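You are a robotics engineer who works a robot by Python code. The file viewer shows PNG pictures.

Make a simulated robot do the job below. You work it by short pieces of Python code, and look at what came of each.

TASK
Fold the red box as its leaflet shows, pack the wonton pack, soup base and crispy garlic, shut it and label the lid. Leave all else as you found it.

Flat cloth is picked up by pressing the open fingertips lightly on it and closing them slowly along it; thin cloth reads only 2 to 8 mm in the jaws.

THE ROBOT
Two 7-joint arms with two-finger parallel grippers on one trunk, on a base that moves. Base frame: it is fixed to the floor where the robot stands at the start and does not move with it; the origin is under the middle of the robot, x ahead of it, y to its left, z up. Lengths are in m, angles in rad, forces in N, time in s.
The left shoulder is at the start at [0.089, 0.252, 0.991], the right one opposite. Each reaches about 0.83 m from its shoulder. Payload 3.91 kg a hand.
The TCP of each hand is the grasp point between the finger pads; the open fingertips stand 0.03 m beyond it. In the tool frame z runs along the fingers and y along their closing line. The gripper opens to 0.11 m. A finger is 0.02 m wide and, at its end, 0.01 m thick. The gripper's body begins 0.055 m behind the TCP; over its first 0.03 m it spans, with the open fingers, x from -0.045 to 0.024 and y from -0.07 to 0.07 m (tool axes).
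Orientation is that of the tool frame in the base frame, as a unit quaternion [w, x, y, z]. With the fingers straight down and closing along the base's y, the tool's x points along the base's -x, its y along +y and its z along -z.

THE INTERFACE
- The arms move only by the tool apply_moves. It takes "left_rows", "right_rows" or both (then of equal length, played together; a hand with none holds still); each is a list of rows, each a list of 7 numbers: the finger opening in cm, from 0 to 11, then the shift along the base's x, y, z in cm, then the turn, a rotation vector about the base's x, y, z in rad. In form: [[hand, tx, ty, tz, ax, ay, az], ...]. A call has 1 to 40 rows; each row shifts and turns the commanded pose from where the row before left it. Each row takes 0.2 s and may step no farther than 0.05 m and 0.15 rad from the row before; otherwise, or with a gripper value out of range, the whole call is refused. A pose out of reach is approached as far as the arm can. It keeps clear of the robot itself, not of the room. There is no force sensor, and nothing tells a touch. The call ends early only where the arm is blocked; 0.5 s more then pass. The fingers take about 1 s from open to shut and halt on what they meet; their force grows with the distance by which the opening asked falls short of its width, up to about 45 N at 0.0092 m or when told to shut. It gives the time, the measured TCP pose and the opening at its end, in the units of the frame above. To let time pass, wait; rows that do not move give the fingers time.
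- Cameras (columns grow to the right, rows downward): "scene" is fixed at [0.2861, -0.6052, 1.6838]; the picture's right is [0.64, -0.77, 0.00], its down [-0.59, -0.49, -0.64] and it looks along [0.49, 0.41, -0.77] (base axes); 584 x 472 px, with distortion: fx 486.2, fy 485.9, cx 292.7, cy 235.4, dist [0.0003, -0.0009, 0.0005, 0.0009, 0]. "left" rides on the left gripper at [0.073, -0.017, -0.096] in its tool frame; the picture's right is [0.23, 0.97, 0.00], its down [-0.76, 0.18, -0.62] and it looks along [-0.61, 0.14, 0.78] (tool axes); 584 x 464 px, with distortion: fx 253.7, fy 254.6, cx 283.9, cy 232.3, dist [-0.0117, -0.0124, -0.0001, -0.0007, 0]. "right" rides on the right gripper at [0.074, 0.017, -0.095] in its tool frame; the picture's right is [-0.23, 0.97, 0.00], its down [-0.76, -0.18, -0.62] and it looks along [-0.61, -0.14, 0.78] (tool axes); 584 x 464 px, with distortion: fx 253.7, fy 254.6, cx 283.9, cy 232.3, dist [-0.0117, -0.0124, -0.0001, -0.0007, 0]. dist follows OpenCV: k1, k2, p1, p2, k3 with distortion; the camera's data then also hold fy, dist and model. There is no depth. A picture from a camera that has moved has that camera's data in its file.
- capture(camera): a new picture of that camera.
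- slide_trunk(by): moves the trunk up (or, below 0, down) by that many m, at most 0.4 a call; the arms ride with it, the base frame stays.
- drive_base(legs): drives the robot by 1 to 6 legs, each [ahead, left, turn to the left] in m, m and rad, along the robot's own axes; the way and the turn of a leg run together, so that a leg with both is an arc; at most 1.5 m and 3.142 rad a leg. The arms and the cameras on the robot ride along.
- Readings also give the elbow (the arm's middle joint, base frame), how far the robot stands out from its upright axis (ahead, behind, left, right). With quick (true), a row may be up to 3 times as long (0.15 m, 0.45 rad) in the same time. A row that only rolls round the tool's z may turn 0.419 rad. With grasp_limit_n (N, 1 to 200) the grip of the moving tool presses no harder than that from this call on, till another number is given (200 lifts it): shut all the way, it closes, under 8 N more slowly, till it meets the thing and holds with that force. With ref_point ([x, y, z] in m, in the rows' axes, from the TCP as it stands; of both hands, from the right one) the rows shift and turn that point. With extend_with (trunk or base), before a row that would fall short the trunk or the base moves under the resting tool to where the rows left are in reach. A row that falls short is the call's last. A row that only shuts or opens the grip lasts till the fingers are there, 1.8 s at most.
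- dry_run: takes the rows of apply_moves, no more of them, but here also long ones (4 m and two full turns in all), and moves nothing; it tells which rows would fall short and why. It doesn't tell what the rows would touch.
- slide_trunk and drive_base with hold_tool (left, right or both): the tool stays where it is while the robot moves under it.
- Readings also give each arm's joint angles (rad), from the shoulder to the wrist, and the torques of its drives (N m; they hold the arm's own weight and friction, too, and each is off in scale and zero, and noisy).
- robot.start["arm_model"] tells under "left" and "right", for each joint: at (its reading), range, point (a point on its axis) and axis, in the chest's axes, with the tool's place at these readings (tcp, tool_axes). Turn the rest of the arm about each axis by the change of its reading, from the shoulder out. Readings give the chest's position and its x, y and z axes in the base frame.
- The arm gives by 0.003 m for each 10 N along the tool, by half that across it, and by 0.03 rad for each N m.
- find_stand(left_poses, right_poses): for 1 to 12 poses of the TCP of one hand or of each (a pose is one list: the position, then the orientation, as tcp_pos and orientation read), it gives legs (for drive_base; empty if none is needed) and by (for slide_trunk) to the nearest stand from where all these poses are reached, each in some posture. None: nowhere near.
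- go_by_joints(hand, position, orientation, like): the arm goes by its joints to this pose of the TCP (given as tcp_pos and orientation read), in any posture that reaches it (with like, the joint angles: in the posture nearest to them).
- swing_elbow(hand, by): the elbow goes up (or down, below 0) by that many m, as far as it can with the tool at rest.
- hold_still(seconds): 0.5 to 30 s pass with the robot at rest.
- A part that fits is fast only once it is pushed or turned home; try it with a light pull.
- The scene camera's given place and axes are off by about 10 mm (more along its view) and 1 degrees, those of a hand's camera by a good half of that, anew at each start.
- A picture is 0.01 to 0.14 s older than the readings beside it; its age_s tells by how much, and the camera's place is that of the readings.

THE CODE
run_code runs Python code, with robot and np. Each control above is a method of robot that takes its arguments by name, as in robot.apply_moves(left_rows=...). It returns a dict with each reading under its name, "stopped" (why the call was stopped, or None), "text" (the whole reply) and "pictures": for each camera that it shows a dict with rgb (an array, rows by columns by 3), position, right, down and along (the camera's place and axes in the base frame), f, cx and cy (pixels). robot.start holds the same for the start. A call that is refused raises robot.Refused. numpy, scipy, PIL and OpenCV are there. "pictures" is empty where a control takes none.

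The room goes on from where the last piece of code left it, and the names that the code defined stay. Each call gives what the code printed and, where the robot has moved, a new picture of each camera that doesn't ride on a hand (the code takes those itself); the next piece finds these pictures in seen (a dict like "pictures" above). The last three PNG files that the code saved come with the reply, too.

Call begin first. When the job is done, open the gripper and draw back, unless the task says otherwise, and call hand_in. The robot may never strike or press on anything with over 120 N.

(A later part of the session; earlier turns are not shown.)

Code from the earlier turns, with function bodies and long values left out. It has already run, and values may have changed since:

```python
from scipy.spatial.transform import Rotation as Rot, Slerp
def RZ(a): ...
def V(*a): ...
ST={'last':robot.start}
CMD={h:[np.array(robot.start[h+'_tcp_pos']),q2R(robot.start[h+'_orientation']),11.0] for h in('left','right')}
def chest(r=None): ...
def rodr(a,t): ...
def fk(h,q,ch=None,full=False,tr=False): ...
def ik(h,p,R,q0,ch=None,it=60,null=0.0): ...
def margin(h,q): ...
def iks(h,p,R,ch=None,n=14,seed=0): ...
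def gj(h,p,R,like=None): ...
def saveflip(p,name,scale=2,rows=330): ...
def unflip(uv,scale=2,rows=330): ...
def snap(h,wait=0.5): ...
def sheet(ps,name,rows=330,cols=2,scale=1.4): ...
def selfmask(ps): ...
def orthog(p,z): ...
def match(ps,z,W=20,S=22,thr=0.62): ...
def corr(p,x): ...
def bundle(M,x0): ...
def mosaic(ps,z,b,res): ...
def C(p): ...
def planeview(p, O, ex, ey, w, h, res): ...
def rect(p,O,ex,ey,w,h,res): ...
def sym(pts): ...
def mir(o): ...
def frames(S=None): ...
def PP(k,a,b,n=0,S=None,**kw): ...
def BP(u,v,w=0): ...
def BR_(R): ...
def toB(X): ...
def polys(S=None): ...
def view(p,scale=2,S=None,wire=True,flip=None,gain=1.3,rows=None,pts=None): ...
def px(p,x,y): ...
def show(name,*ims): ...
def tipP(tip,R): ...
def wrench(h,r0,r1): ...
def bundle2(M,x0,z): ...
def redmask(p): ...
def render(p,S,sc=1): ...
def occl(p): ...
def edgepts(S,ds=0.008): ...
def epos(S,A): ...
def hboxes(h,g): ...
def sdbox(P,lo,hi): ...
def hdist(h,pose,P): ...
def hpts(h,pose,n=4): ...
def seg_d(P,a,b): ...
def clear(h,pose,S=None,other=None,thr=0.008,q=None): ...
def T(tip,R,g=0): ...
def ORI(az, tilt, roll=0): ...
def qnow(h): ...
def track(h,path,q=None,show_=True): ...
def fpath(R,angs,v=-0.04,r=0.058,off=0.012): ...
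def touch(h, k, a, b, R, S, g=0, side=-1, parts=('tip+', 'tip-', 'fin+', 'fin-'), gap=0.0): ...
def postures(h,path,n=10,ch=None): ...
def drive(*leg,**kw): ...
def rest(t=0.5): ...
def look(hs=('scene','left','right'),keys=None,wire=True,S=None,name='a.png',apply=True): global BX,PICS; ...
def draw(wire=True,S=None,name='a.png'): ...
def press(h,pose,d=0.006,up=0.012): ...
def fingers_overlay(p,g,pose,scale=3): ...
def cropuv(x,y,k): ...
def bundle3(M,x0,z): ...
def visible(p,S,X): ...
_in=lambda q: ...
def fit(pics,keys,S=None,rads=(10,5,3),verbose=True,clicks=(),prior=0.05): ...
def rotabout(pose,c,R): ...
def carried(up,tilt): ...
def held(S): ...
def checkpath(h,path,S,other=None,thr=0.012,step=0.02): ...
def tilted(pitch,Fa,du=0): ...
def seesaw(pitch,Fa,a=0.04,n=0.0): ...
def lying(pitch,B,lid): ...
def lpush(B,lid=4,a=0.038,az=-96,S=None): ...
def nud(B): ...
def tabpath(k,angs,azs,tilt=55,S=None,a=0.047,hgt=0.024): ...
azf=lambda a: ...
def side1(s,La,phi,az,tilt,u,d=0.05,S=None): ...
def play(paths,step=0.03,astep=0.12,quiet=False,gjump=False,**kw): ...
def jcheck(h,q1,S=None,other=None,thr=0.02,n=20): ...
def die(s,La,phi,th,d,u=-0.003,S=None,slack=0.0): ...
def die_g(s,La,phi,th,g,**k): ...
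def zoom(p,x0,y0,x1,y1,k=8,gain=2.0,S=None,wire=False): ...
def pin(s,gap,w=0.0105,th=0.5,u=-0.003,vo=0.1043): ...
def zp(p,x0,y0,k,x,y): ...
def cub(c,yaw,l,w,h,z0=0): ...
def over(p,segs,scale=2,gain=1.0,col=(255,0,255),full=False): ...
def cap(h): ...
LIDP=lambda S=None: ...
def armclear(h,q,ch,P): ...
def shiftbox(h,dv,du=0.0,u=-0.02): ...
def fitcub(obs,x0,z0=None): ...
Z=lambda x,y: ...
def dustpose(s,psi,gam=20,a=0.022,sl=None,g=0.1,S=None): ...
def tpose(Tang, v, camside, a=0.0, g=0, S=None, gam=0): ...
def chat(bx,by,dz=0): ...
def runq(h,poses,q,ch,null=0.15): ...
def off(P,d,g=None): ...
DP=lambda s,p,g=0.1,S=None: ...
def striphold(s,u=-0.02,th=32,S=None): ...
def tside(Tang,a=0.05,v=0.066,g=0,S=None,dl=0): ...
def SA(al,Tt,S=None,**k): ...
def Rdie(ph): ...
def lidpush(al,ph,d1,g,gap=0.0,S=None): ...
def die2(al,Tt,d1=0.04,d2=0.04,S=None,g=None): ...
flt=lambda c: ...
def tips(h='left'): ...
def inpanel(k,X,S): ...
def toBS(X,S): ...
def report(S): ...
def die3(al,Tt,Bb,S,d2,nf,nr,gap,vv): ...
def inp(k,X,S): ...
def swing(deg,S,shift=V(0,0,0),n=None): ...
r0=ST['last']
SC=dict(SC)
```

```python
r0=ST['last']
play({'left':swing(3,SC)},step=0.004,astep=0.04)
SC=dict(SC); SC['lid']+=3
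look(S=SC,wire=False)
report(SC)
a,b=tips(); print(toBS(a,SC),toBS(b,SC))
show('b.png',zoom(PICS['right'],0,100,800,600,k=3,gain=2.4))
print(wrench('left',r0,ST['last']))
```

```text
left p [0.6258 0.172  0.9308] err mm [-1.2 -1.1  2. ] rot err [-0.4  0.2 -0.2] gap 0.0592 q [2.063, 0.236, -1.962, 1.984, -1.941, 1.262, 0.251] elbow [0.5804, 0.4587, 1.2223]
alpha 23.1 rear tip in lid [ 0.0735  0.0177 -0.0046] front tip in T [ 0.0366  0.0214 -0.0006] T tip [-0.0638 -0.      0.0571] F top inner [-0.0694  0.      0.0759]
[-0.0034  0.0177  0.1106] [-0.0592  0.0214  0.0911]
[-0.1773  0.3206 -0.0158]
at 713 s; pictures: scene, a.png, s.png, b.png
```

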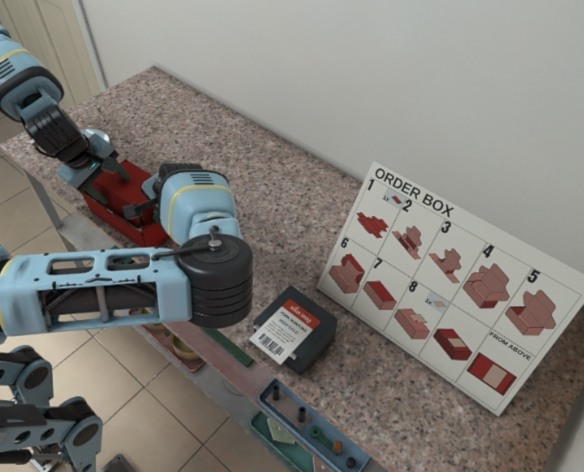

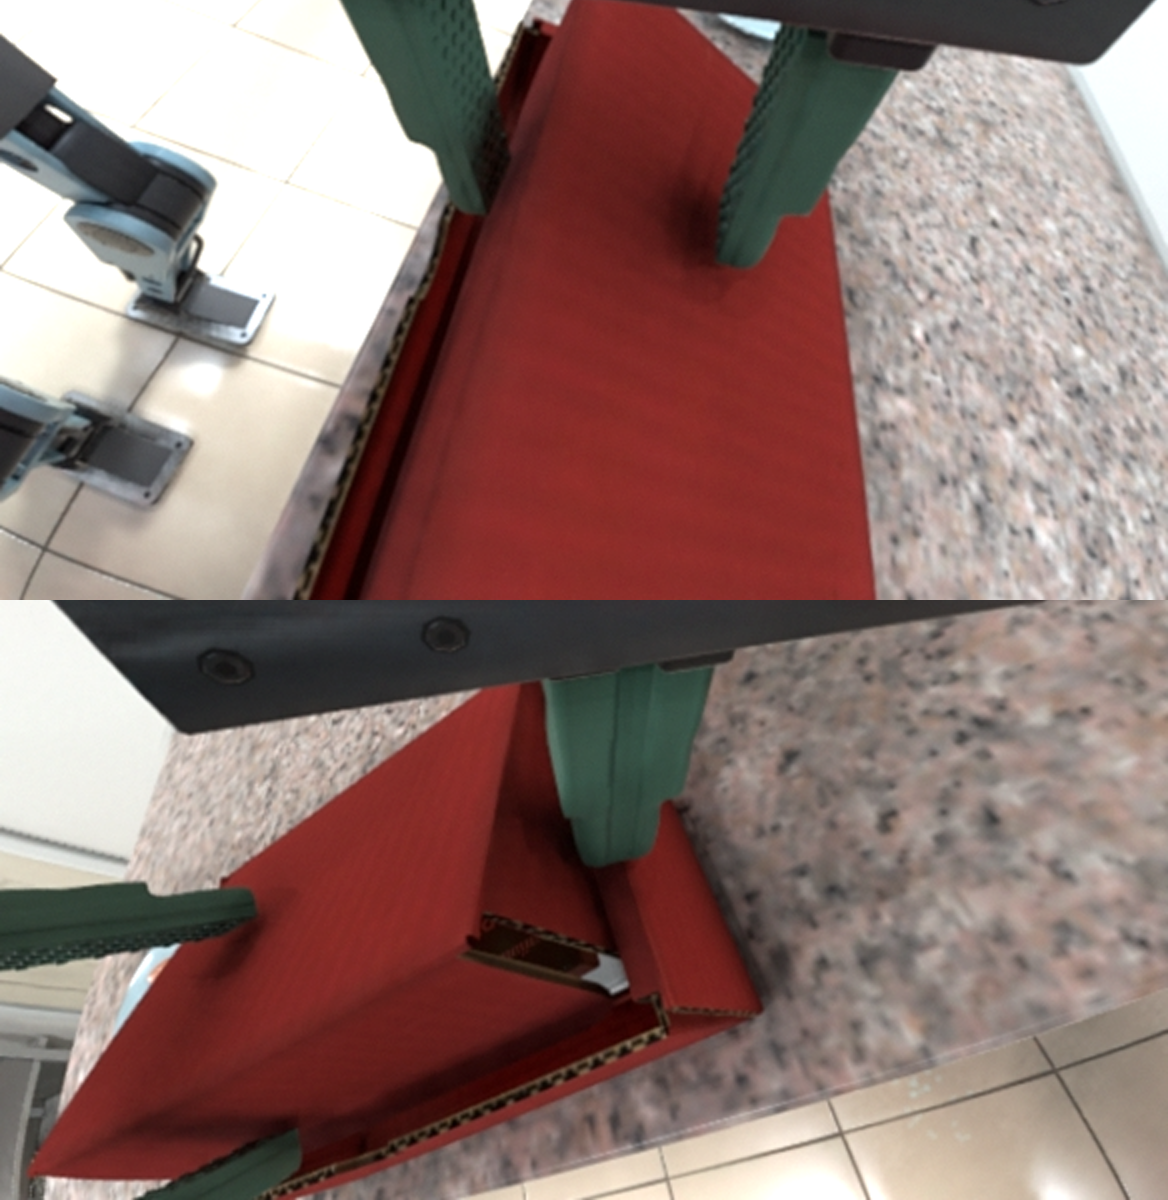

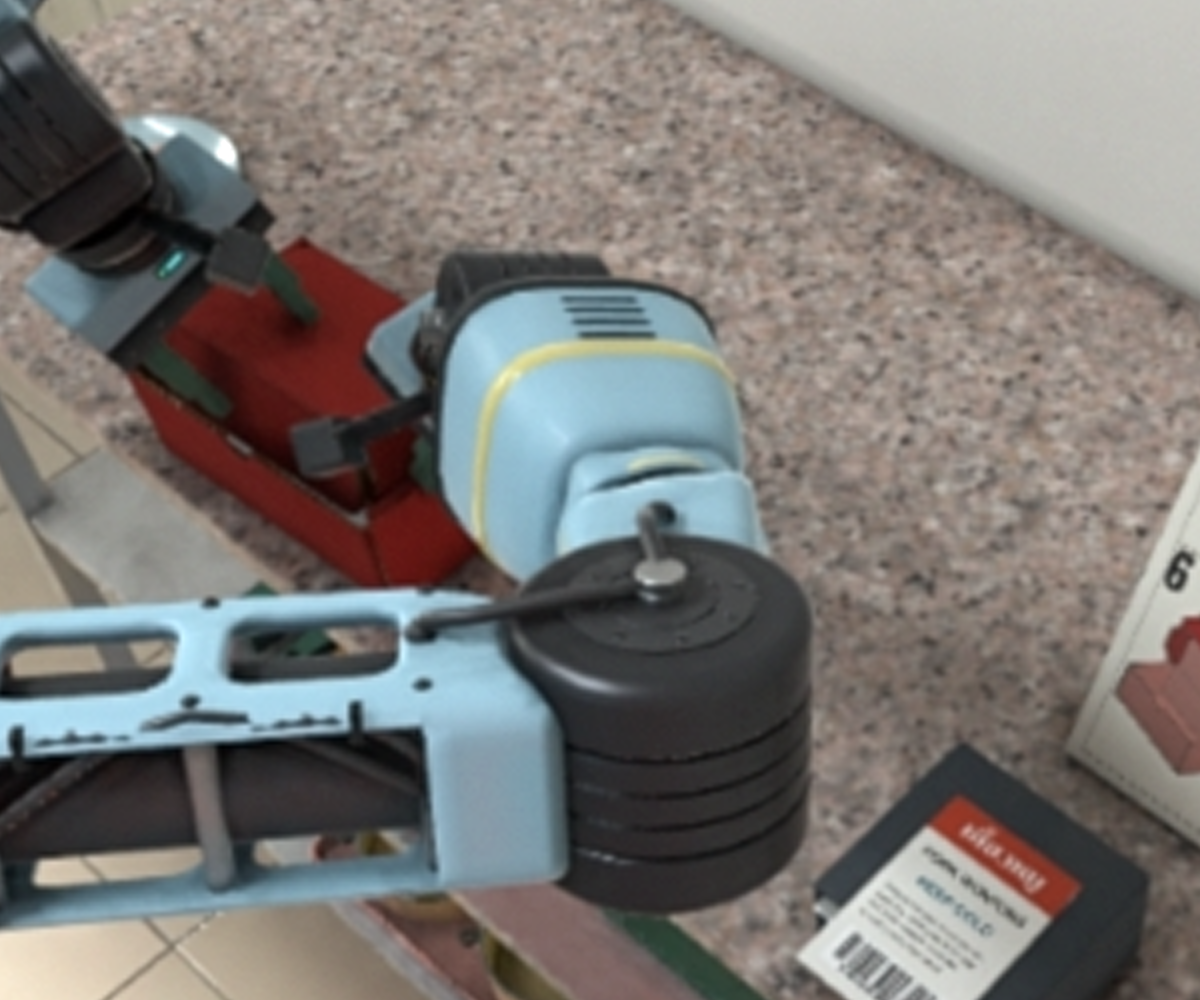

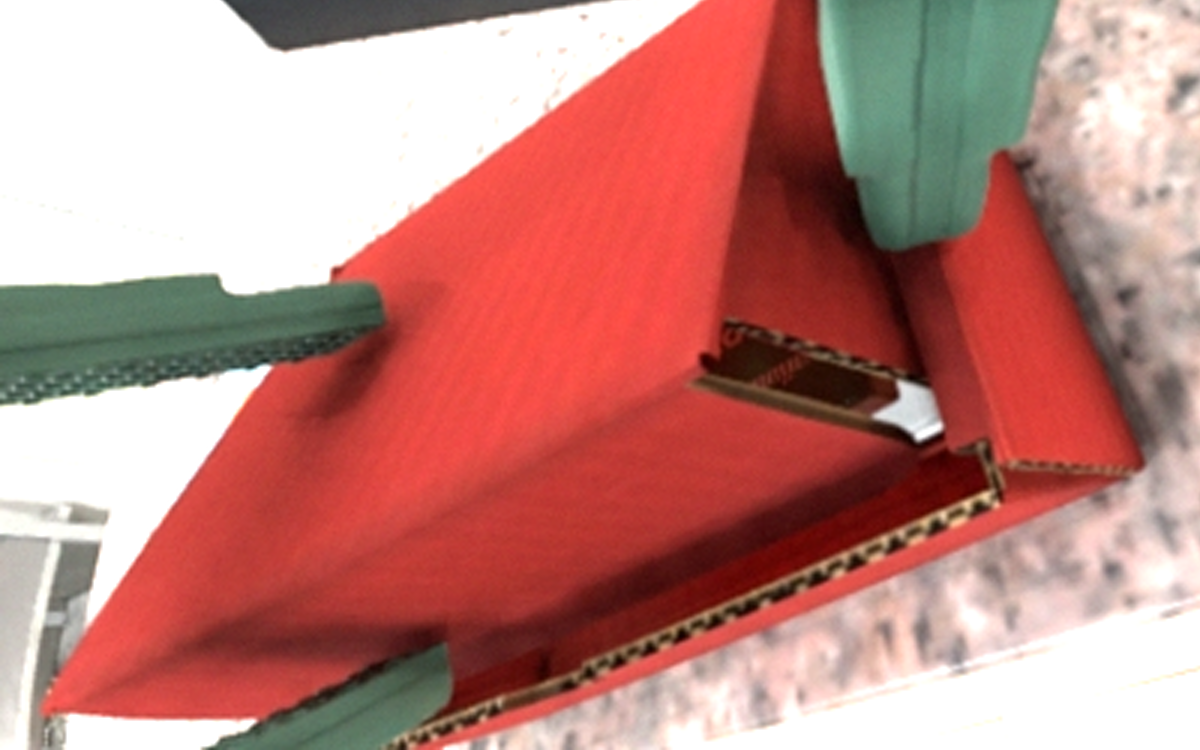

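```python
p0,R0,g0=CMD['left']
a=p0+0.03*R0[:,2]-R0[:,1]*g0/200
print('rear',toBS(a,SC))
ax=RZ(SC['yaw'])@V(0,1,0)
def rearpose(a,R,g): 
    c=a+R[:,1]*g/200; return (c-0.03*R[:,2],R,g)
Q=Rot.from_rotvec(ax*np.radians(4)).as_matrix()
nl=frames(SC)['lid'][1][:,2]; print('lid normal',nl)
P=rearpose(a+V(0,0,-0.002),Q@R0,7.6)
print(toBS(P[0]+0.03*P[1][:,2]+P[1][:,1]*P[2]/200,SC))
r0=ST['last']
play({'left':[P]},step=0.005,astep=0.04,gjump=True)
rest(0.5)
S2=look(S=SC,keys=['x','y','yaw','lid','T','F'],wire=True,apply=False)
print(S2); report(S2)
show('b.png',zoom(PICS['right'],0,100,800,600,k=3,gain=2.4))
print(wrench('left',r0,ST['last']))
```

```text
rear [-0.0022  0.019   0.1087]
lid normal [-0.3927 -0.0151 -0.9196]
[-0.0754  0.0237  0.0867]
left p [0.6194 0.1715 0.9273] err mm [-0.8 -1.9  0.1] rot err [-0.3 -0.4 -0.3] gap 0.0764 q [2.053, 0.243, -1.946, 1.972, -1.883, 1.257, 0.215] elbow [0.5824, 0.4599, 1.222]
n 248 med px 0.32 x=0.6678 y=0.1572 yaw=2.0(0.1) lid=63.6(0.2) T=102.9(0.4) F=87.0(0.2)
{'x': 0.6677540377387499, 'y': 0.15720092379232298, 'z': np.float64(0.8015), 'yaw': 2.0335505201832214, 'pitch': np.float64(0.0), 'roll': 0, 'F': 87.01929437217771, 'B': 92.39727768651284, 'FL': 90, 'FR': 90, 'BL': 90, 'BR': 90, 'lid': 63.57737578707175, 'DL': 88, 'DR': 90, 'T': 102.93947970792347, 'L': 89.5, 'R': 87.8, 'Li': 178, 'Ri': 178}
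alpha 24.0 rear tip in lid [ 0.0718  0.0132 -0.0004] front tip in T [ 0.0464  0.0179 -0.0143] T tip [-0.0685 -0.      0.0598] F top inner [-0.0684  0.      0.076 ]
[-3.4121 -0.0526  1.1194]
at 715 s; pictures: scene, a.png, s.png, b.png
```

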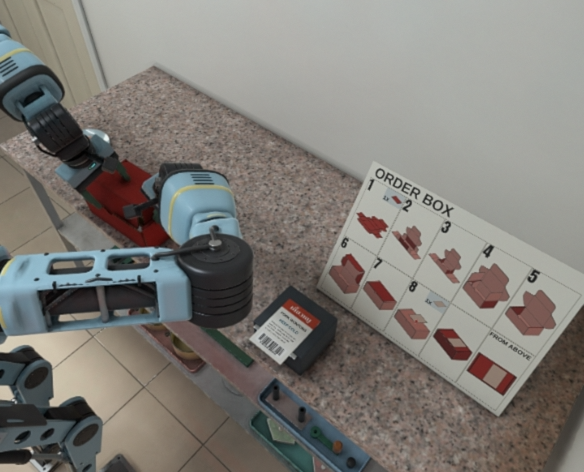

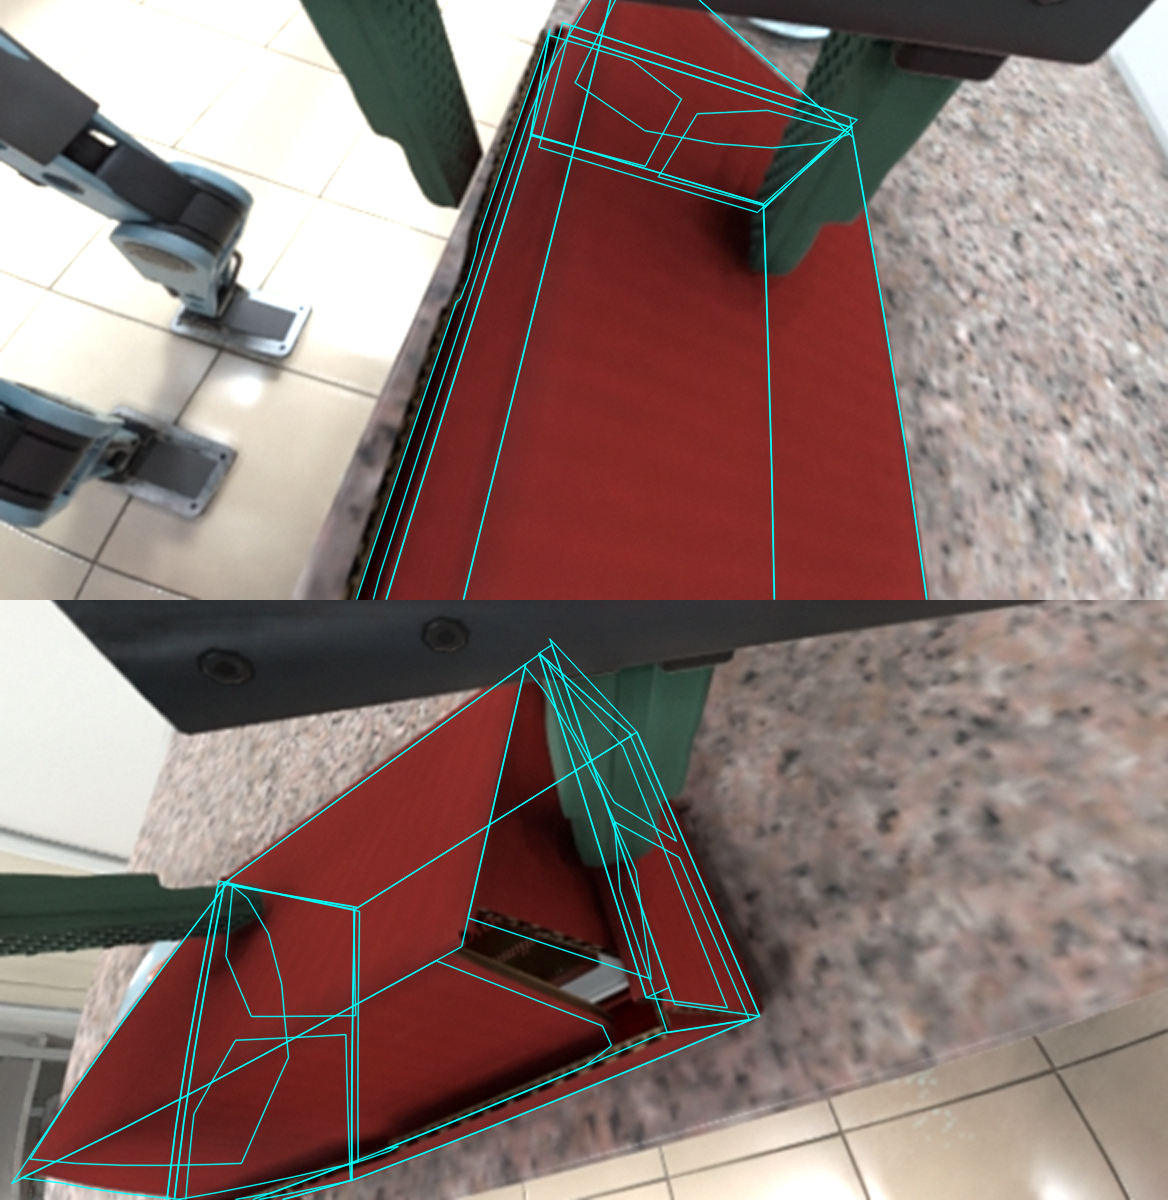

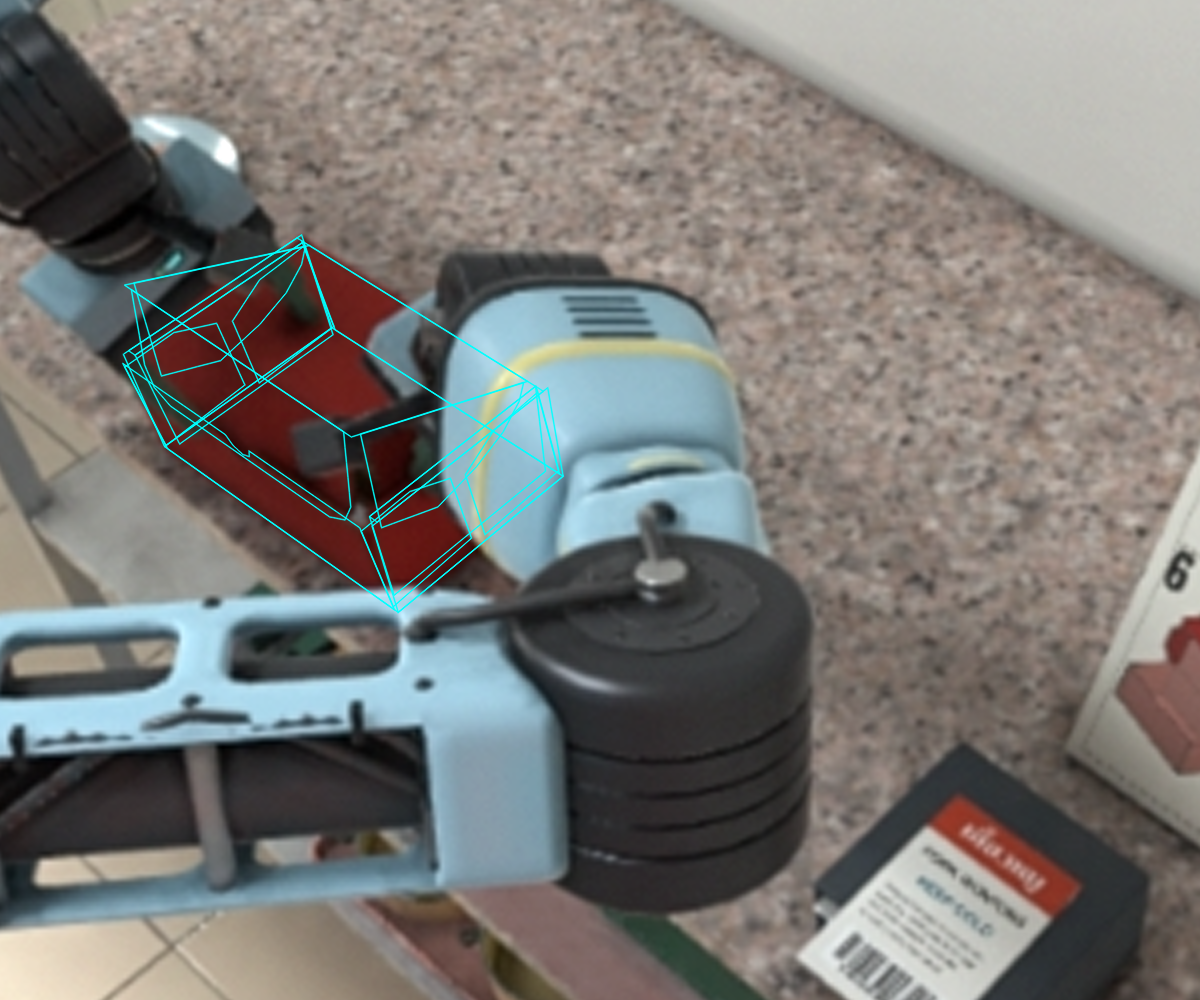

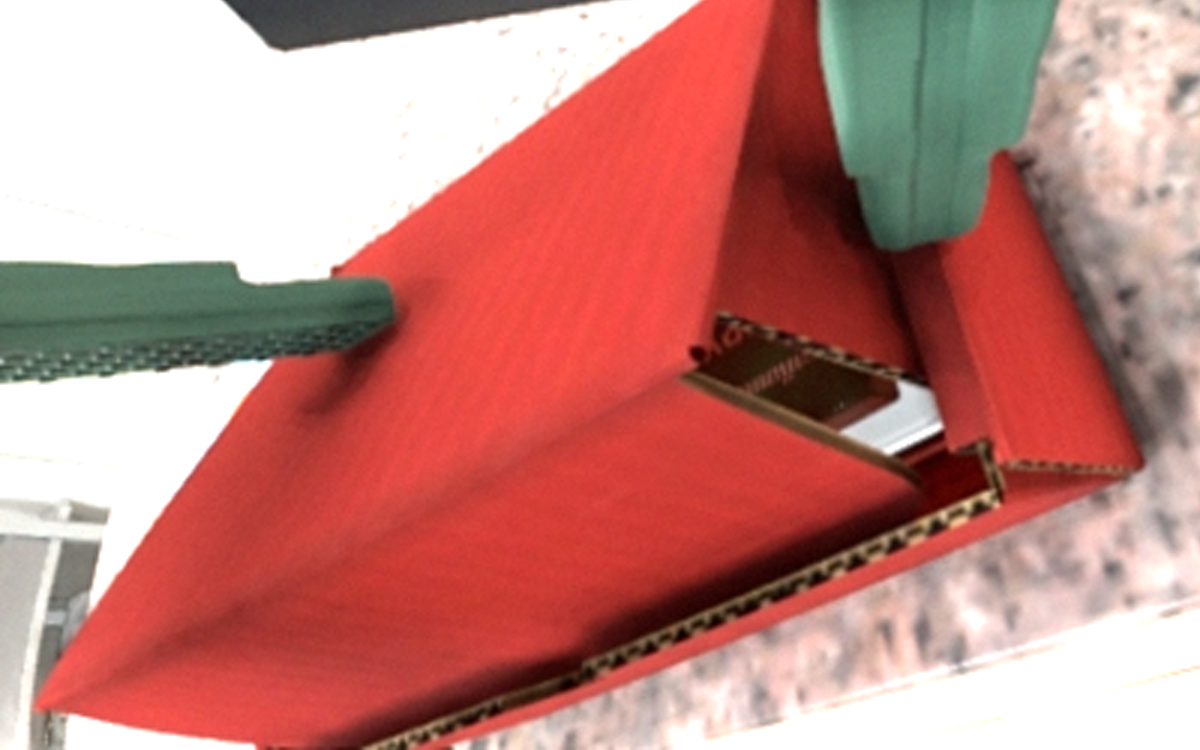

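```python
SC=dict(SC); SC['lid']=63.6; SC['T']=103; SC['F']=87; SC['y']=0.155; SC['yaw']=2.1
o,_=frames(SC)['lid']; ax=RZ(SC['yaw'])@V(0,1,0)
def push(deg,rot,n=None):
    p0,R0,g=CMD['left']; a0=p0+0.03*R0[:,2]-R0[:,1]*g/200; n=n or max(1,int(abs(deg)/1.5+.5)); out=[]
    for i in range(1,n+1):
        Q=Rot.from_rotvec(-ax*np.radians(deg*i/n)).as_matrix(); Q2=Rot.from_rotvec(ax*np.radians(rot*i/n)).as_matrix()
        out.append(rearpose(o+Q@(a0-o),Q2@R0,g))
    return out
path=push(11,10)
for P in path: print(toBS(P[0]+0.03*P[1][:,2]-P[1][:,1]*P[2]/200,SC),toBS(P[0]+0.03*P[1][:,2]+P[1][:,1]*P[2]/200,SC))
r0=ST['last']
play({'left':path},step=0.004,astep=0.04)
rest(0.5)
SC['lid']+=11; SC['T']=96
S2=look(S=SC,keys=['x','y','yaw','lid'],wire=False,apply=False)
report(S2)
show('b.png',zoom(PICS['right'],0,100,800,600,k=3,gain=2.4))
print(wrench('left',r0,ST['last']))
```

```text
[-0.0031  0.0177  0.1049] [-0.0768  0.0222  0.0868]
[-0.0038  0.0177  0.1031] [-0.0779  0.0222  0.0868]
[-0.0045  0.0177  0.1013] [-0.079   0.0222  0.0868]
[-0.0051  0.0177  0.0995] [-0.0799  0.0222  0.0869]
[-0.0057  0.0177  0.0976] [-0.0808  0.0222  0.0869]
[-0.0062  0.0177  0.0957] [-0.0816  0.0222  0.0869]
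[-0.0067  0.0177  0.0938] [-0.0822  0.0222  0.0869]
left p [0.62   0.1726 0.922 ] err mm [ 0.2 -0.8  0.3] rot err [-0.4 -0.6 -0.3] gap 0.0765 q [2.011, 0.262, -1.904, 1.874, -1.696, 1.246, 0.04] elbow [0.5814, 0.4661, 1.2063]
n 210 med px 0.72 x=0.6678 y=0.1582 yaw=1.9(0.1) lid=75.0(0.2)
alpha 12.6 rear tip in lid [ 0.0707  0.0135 -0.0015] front tip in T [ 0.0209  0.018  -0.0184] T tip [-0.071  -0.      0.0349] F top inner [-0.0684  0.      0.076 ]
[-0.0931  0.3077 -0.2956]
at 718 s; pictures: scene, a.png, s.png, b.png
```

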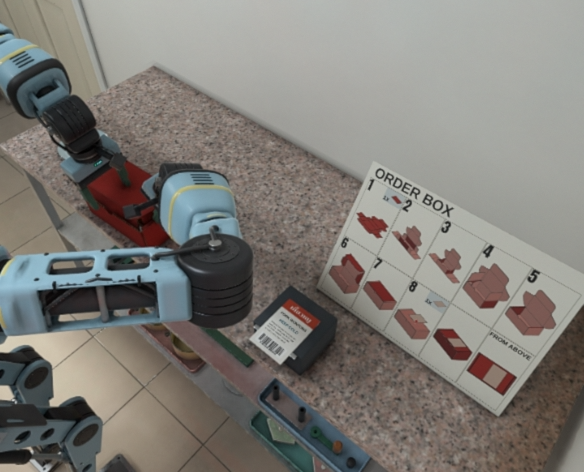

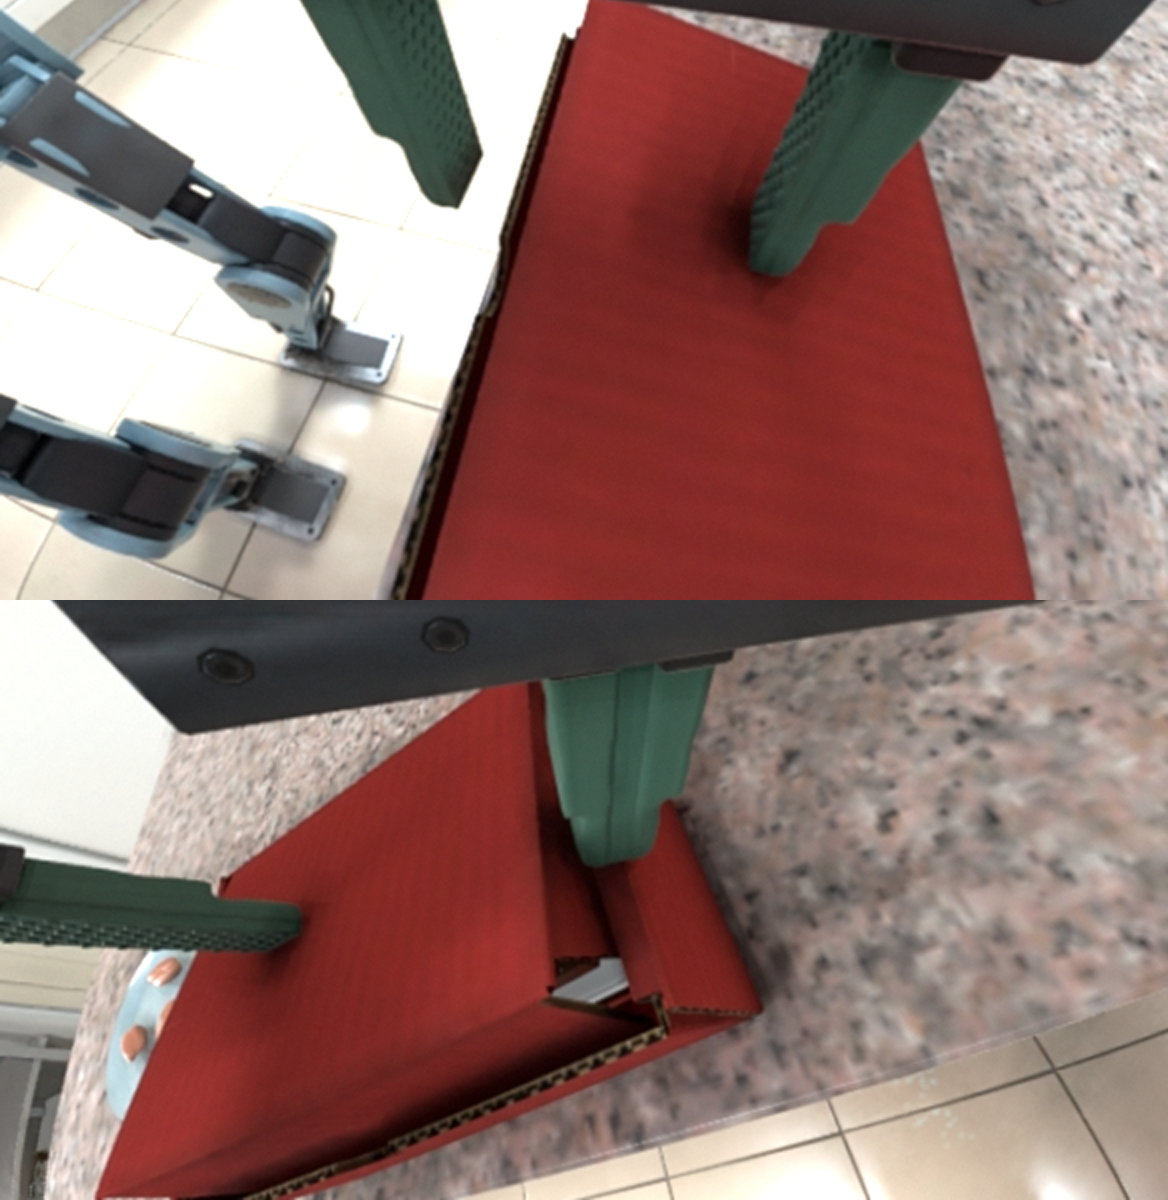

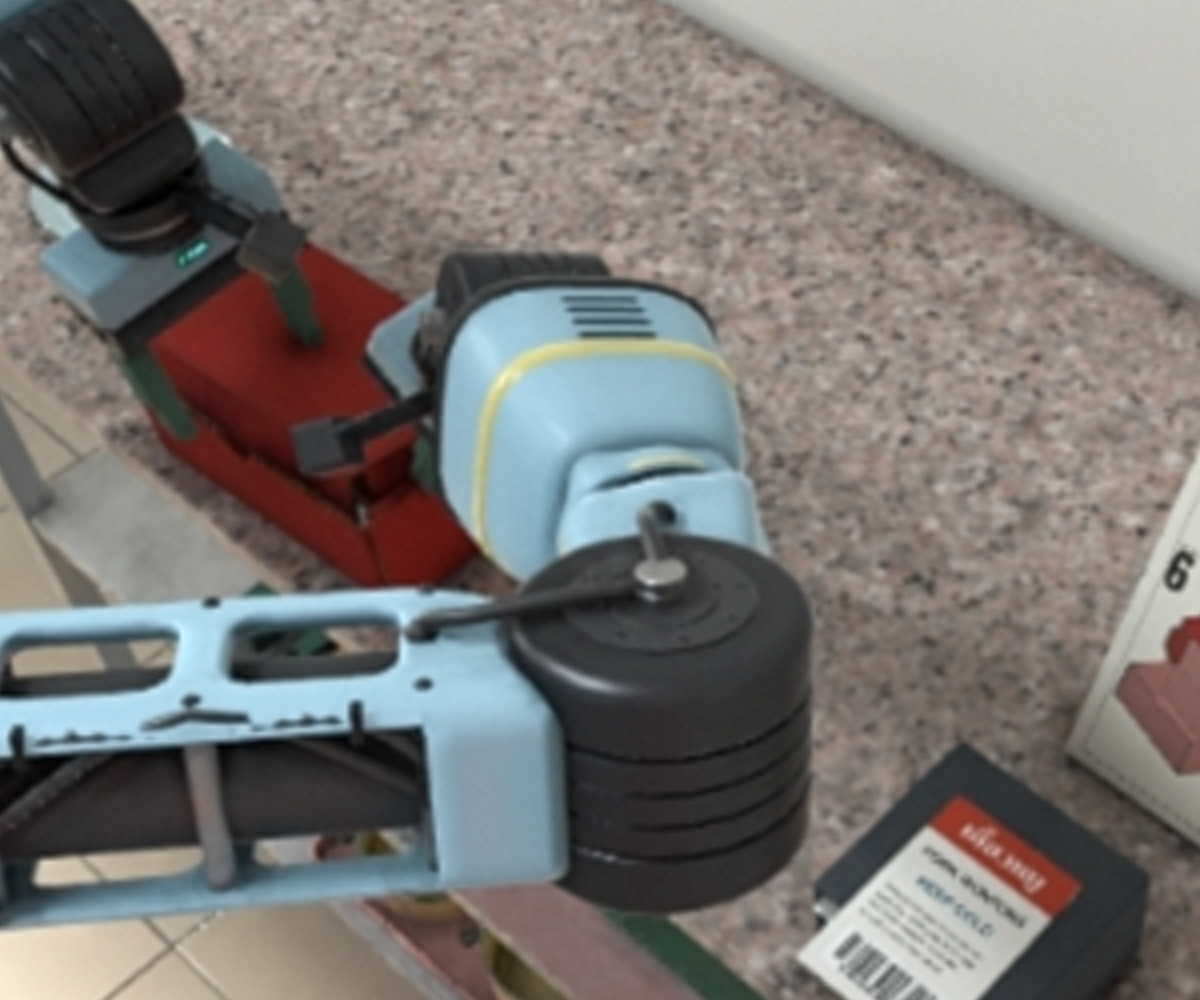

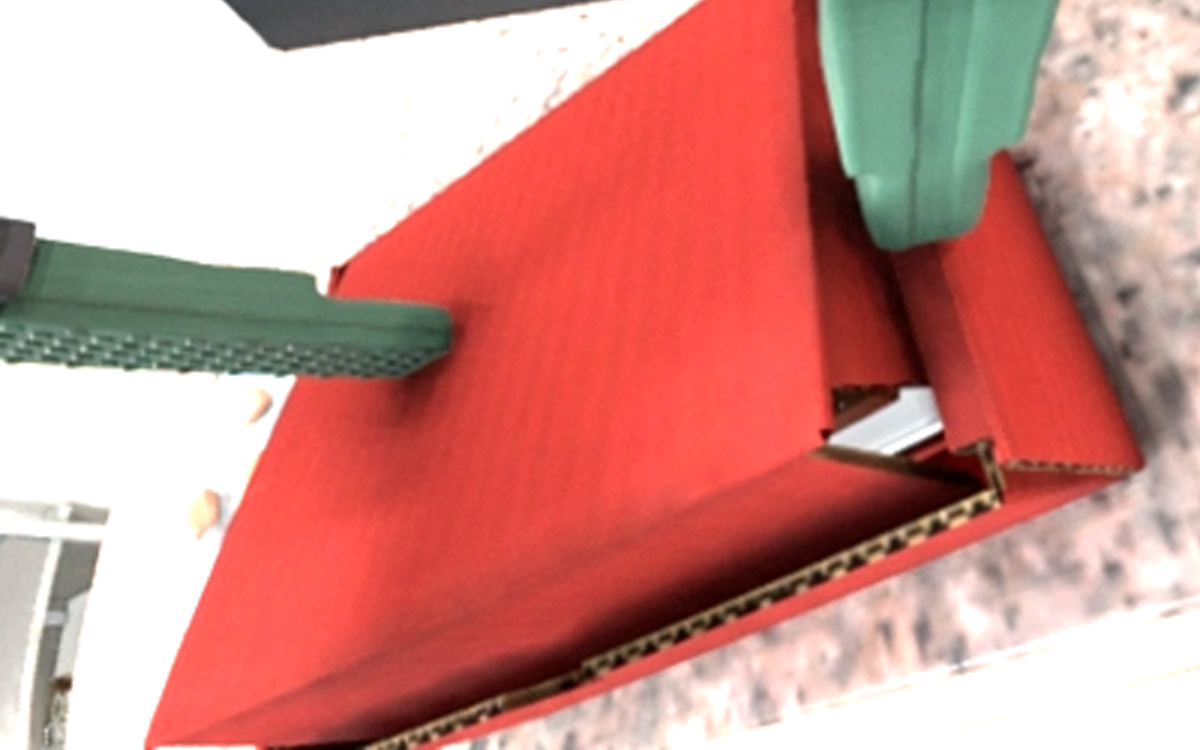

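```python
path=push(8.5,7)
r0=ST['last']
play({'left':path},step=0.004,astep=0.04)
rest(0.5)
SC['lid']=83.5; SC['T']=92
S2=look(S=SC,keys=['x','y','yaw','lid'],wire=False,apply=False)
report(S2)
show('b.png',zoom(PICS['right'],0,100,800,600,k=3,gain=2.4))
print(wrench('left',r0,ST['last']))
```

```text
left p [0.6224 0.1727 0.9157] err mm [ 0.7 -0.8 -0.4] rot err [-0.4 -0.2 -0.2] gap 0.0766 q [1.97, 0.26, -1.874, 1.777, -1.564, 1.267, -0.089] elbow [0.5803, 0.4672, 1.1993]
n 212 med px 0.27 x=0.6679 y=0.1529 yaw=2.2(0.1) lid=83.0(0.2)
alpha 4.6 rear tip in lid [ 0.0698  0.0185 -0.    ] front tip in T [ 0.0034  0.0236 -0.019 ] T tip [-0.0687  0.      0.0169] F top inner [-0.0684 -0.      0.076 ]
[ 0.1165 -0.1569  1.9735]
at 720 s; pictures: scene, a.png, s.png, b.png
```

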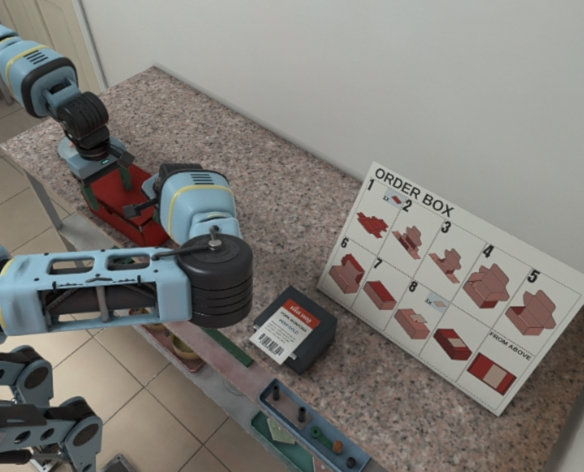

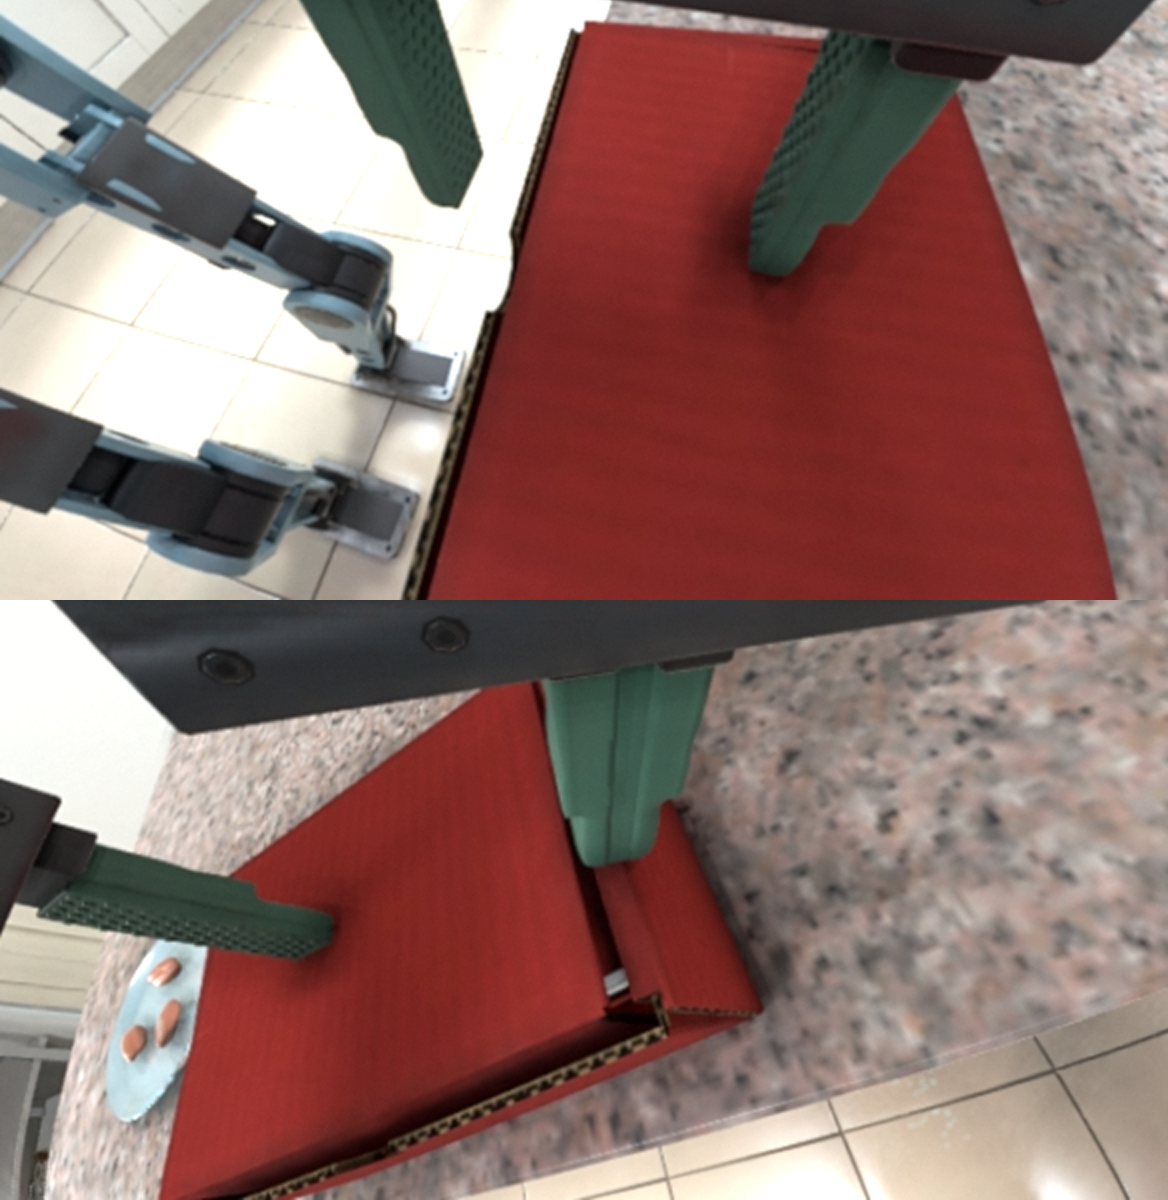

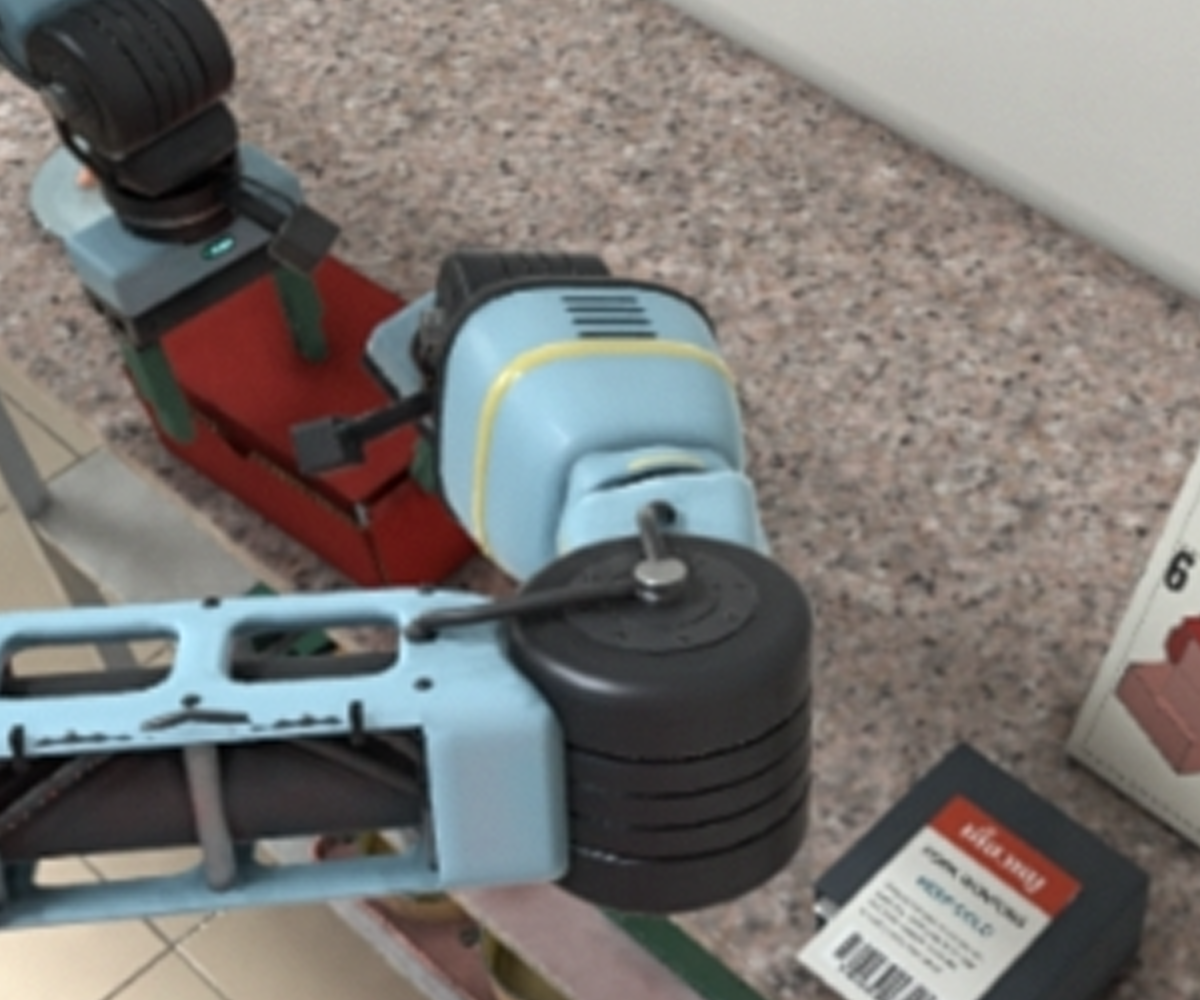

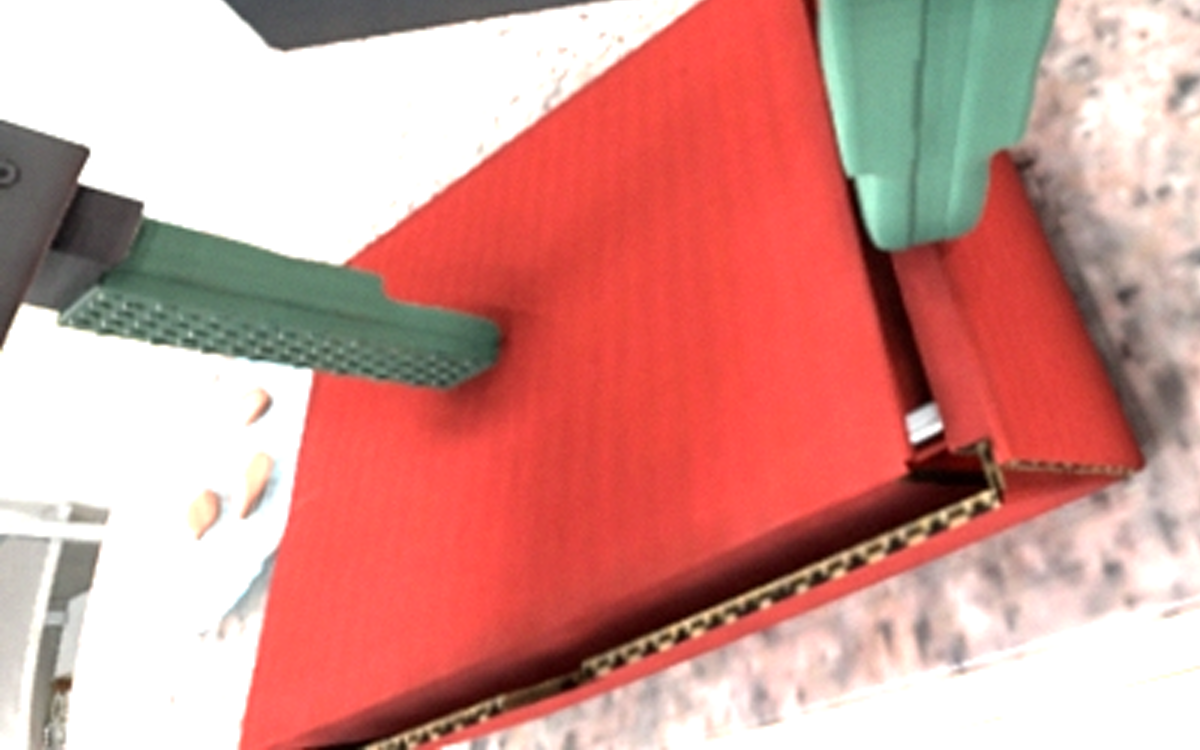

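```python
path=push(4.6,0,n=4)
r0=ST['last']
play({'left':path},step=0.004,astep=0.04)
rest(0.5)
SC['lid']=87.6; SC['T']=89; SC['y']=0.1535
S2=look(S=SC,keys=['x','y','yaw','lid'],wire=False,apply=False)
report(S2)
show('b.png',zoom(PICS['right'],0,100,800,600,k=3,gain=2.4))
print(wrench('left',r0,ST['last']))
```

```text
left p [0.6203 0.1715 0.9101] err mm [-1.1 -1.9 -0.3] rot err [-0.3 -0.3 -0.3] gap 0.0764 q [1.962, 0.253, -1.895, 1.77, -1.571, 1.244, -0.091] elbow [0.5825, 0.4643, 1.1953]
n 231 med px 0.32 x=0.6678 y=0.1544 yaw=2.2(0.1) lid=87.1(0.2)
alpha 0.5 rear tip in lid [0.0718 0.0161 0.0006] front tip in T [-0.0002  0.0211 -0.0211] T tip [-0.0677  0.      0.0078] F top inner [-0.0684  0.      0.076 ]
[-1.4466  1.5715 -0.6413]
at 722 s; pictures: scene, a.png, s.png, b.png
```

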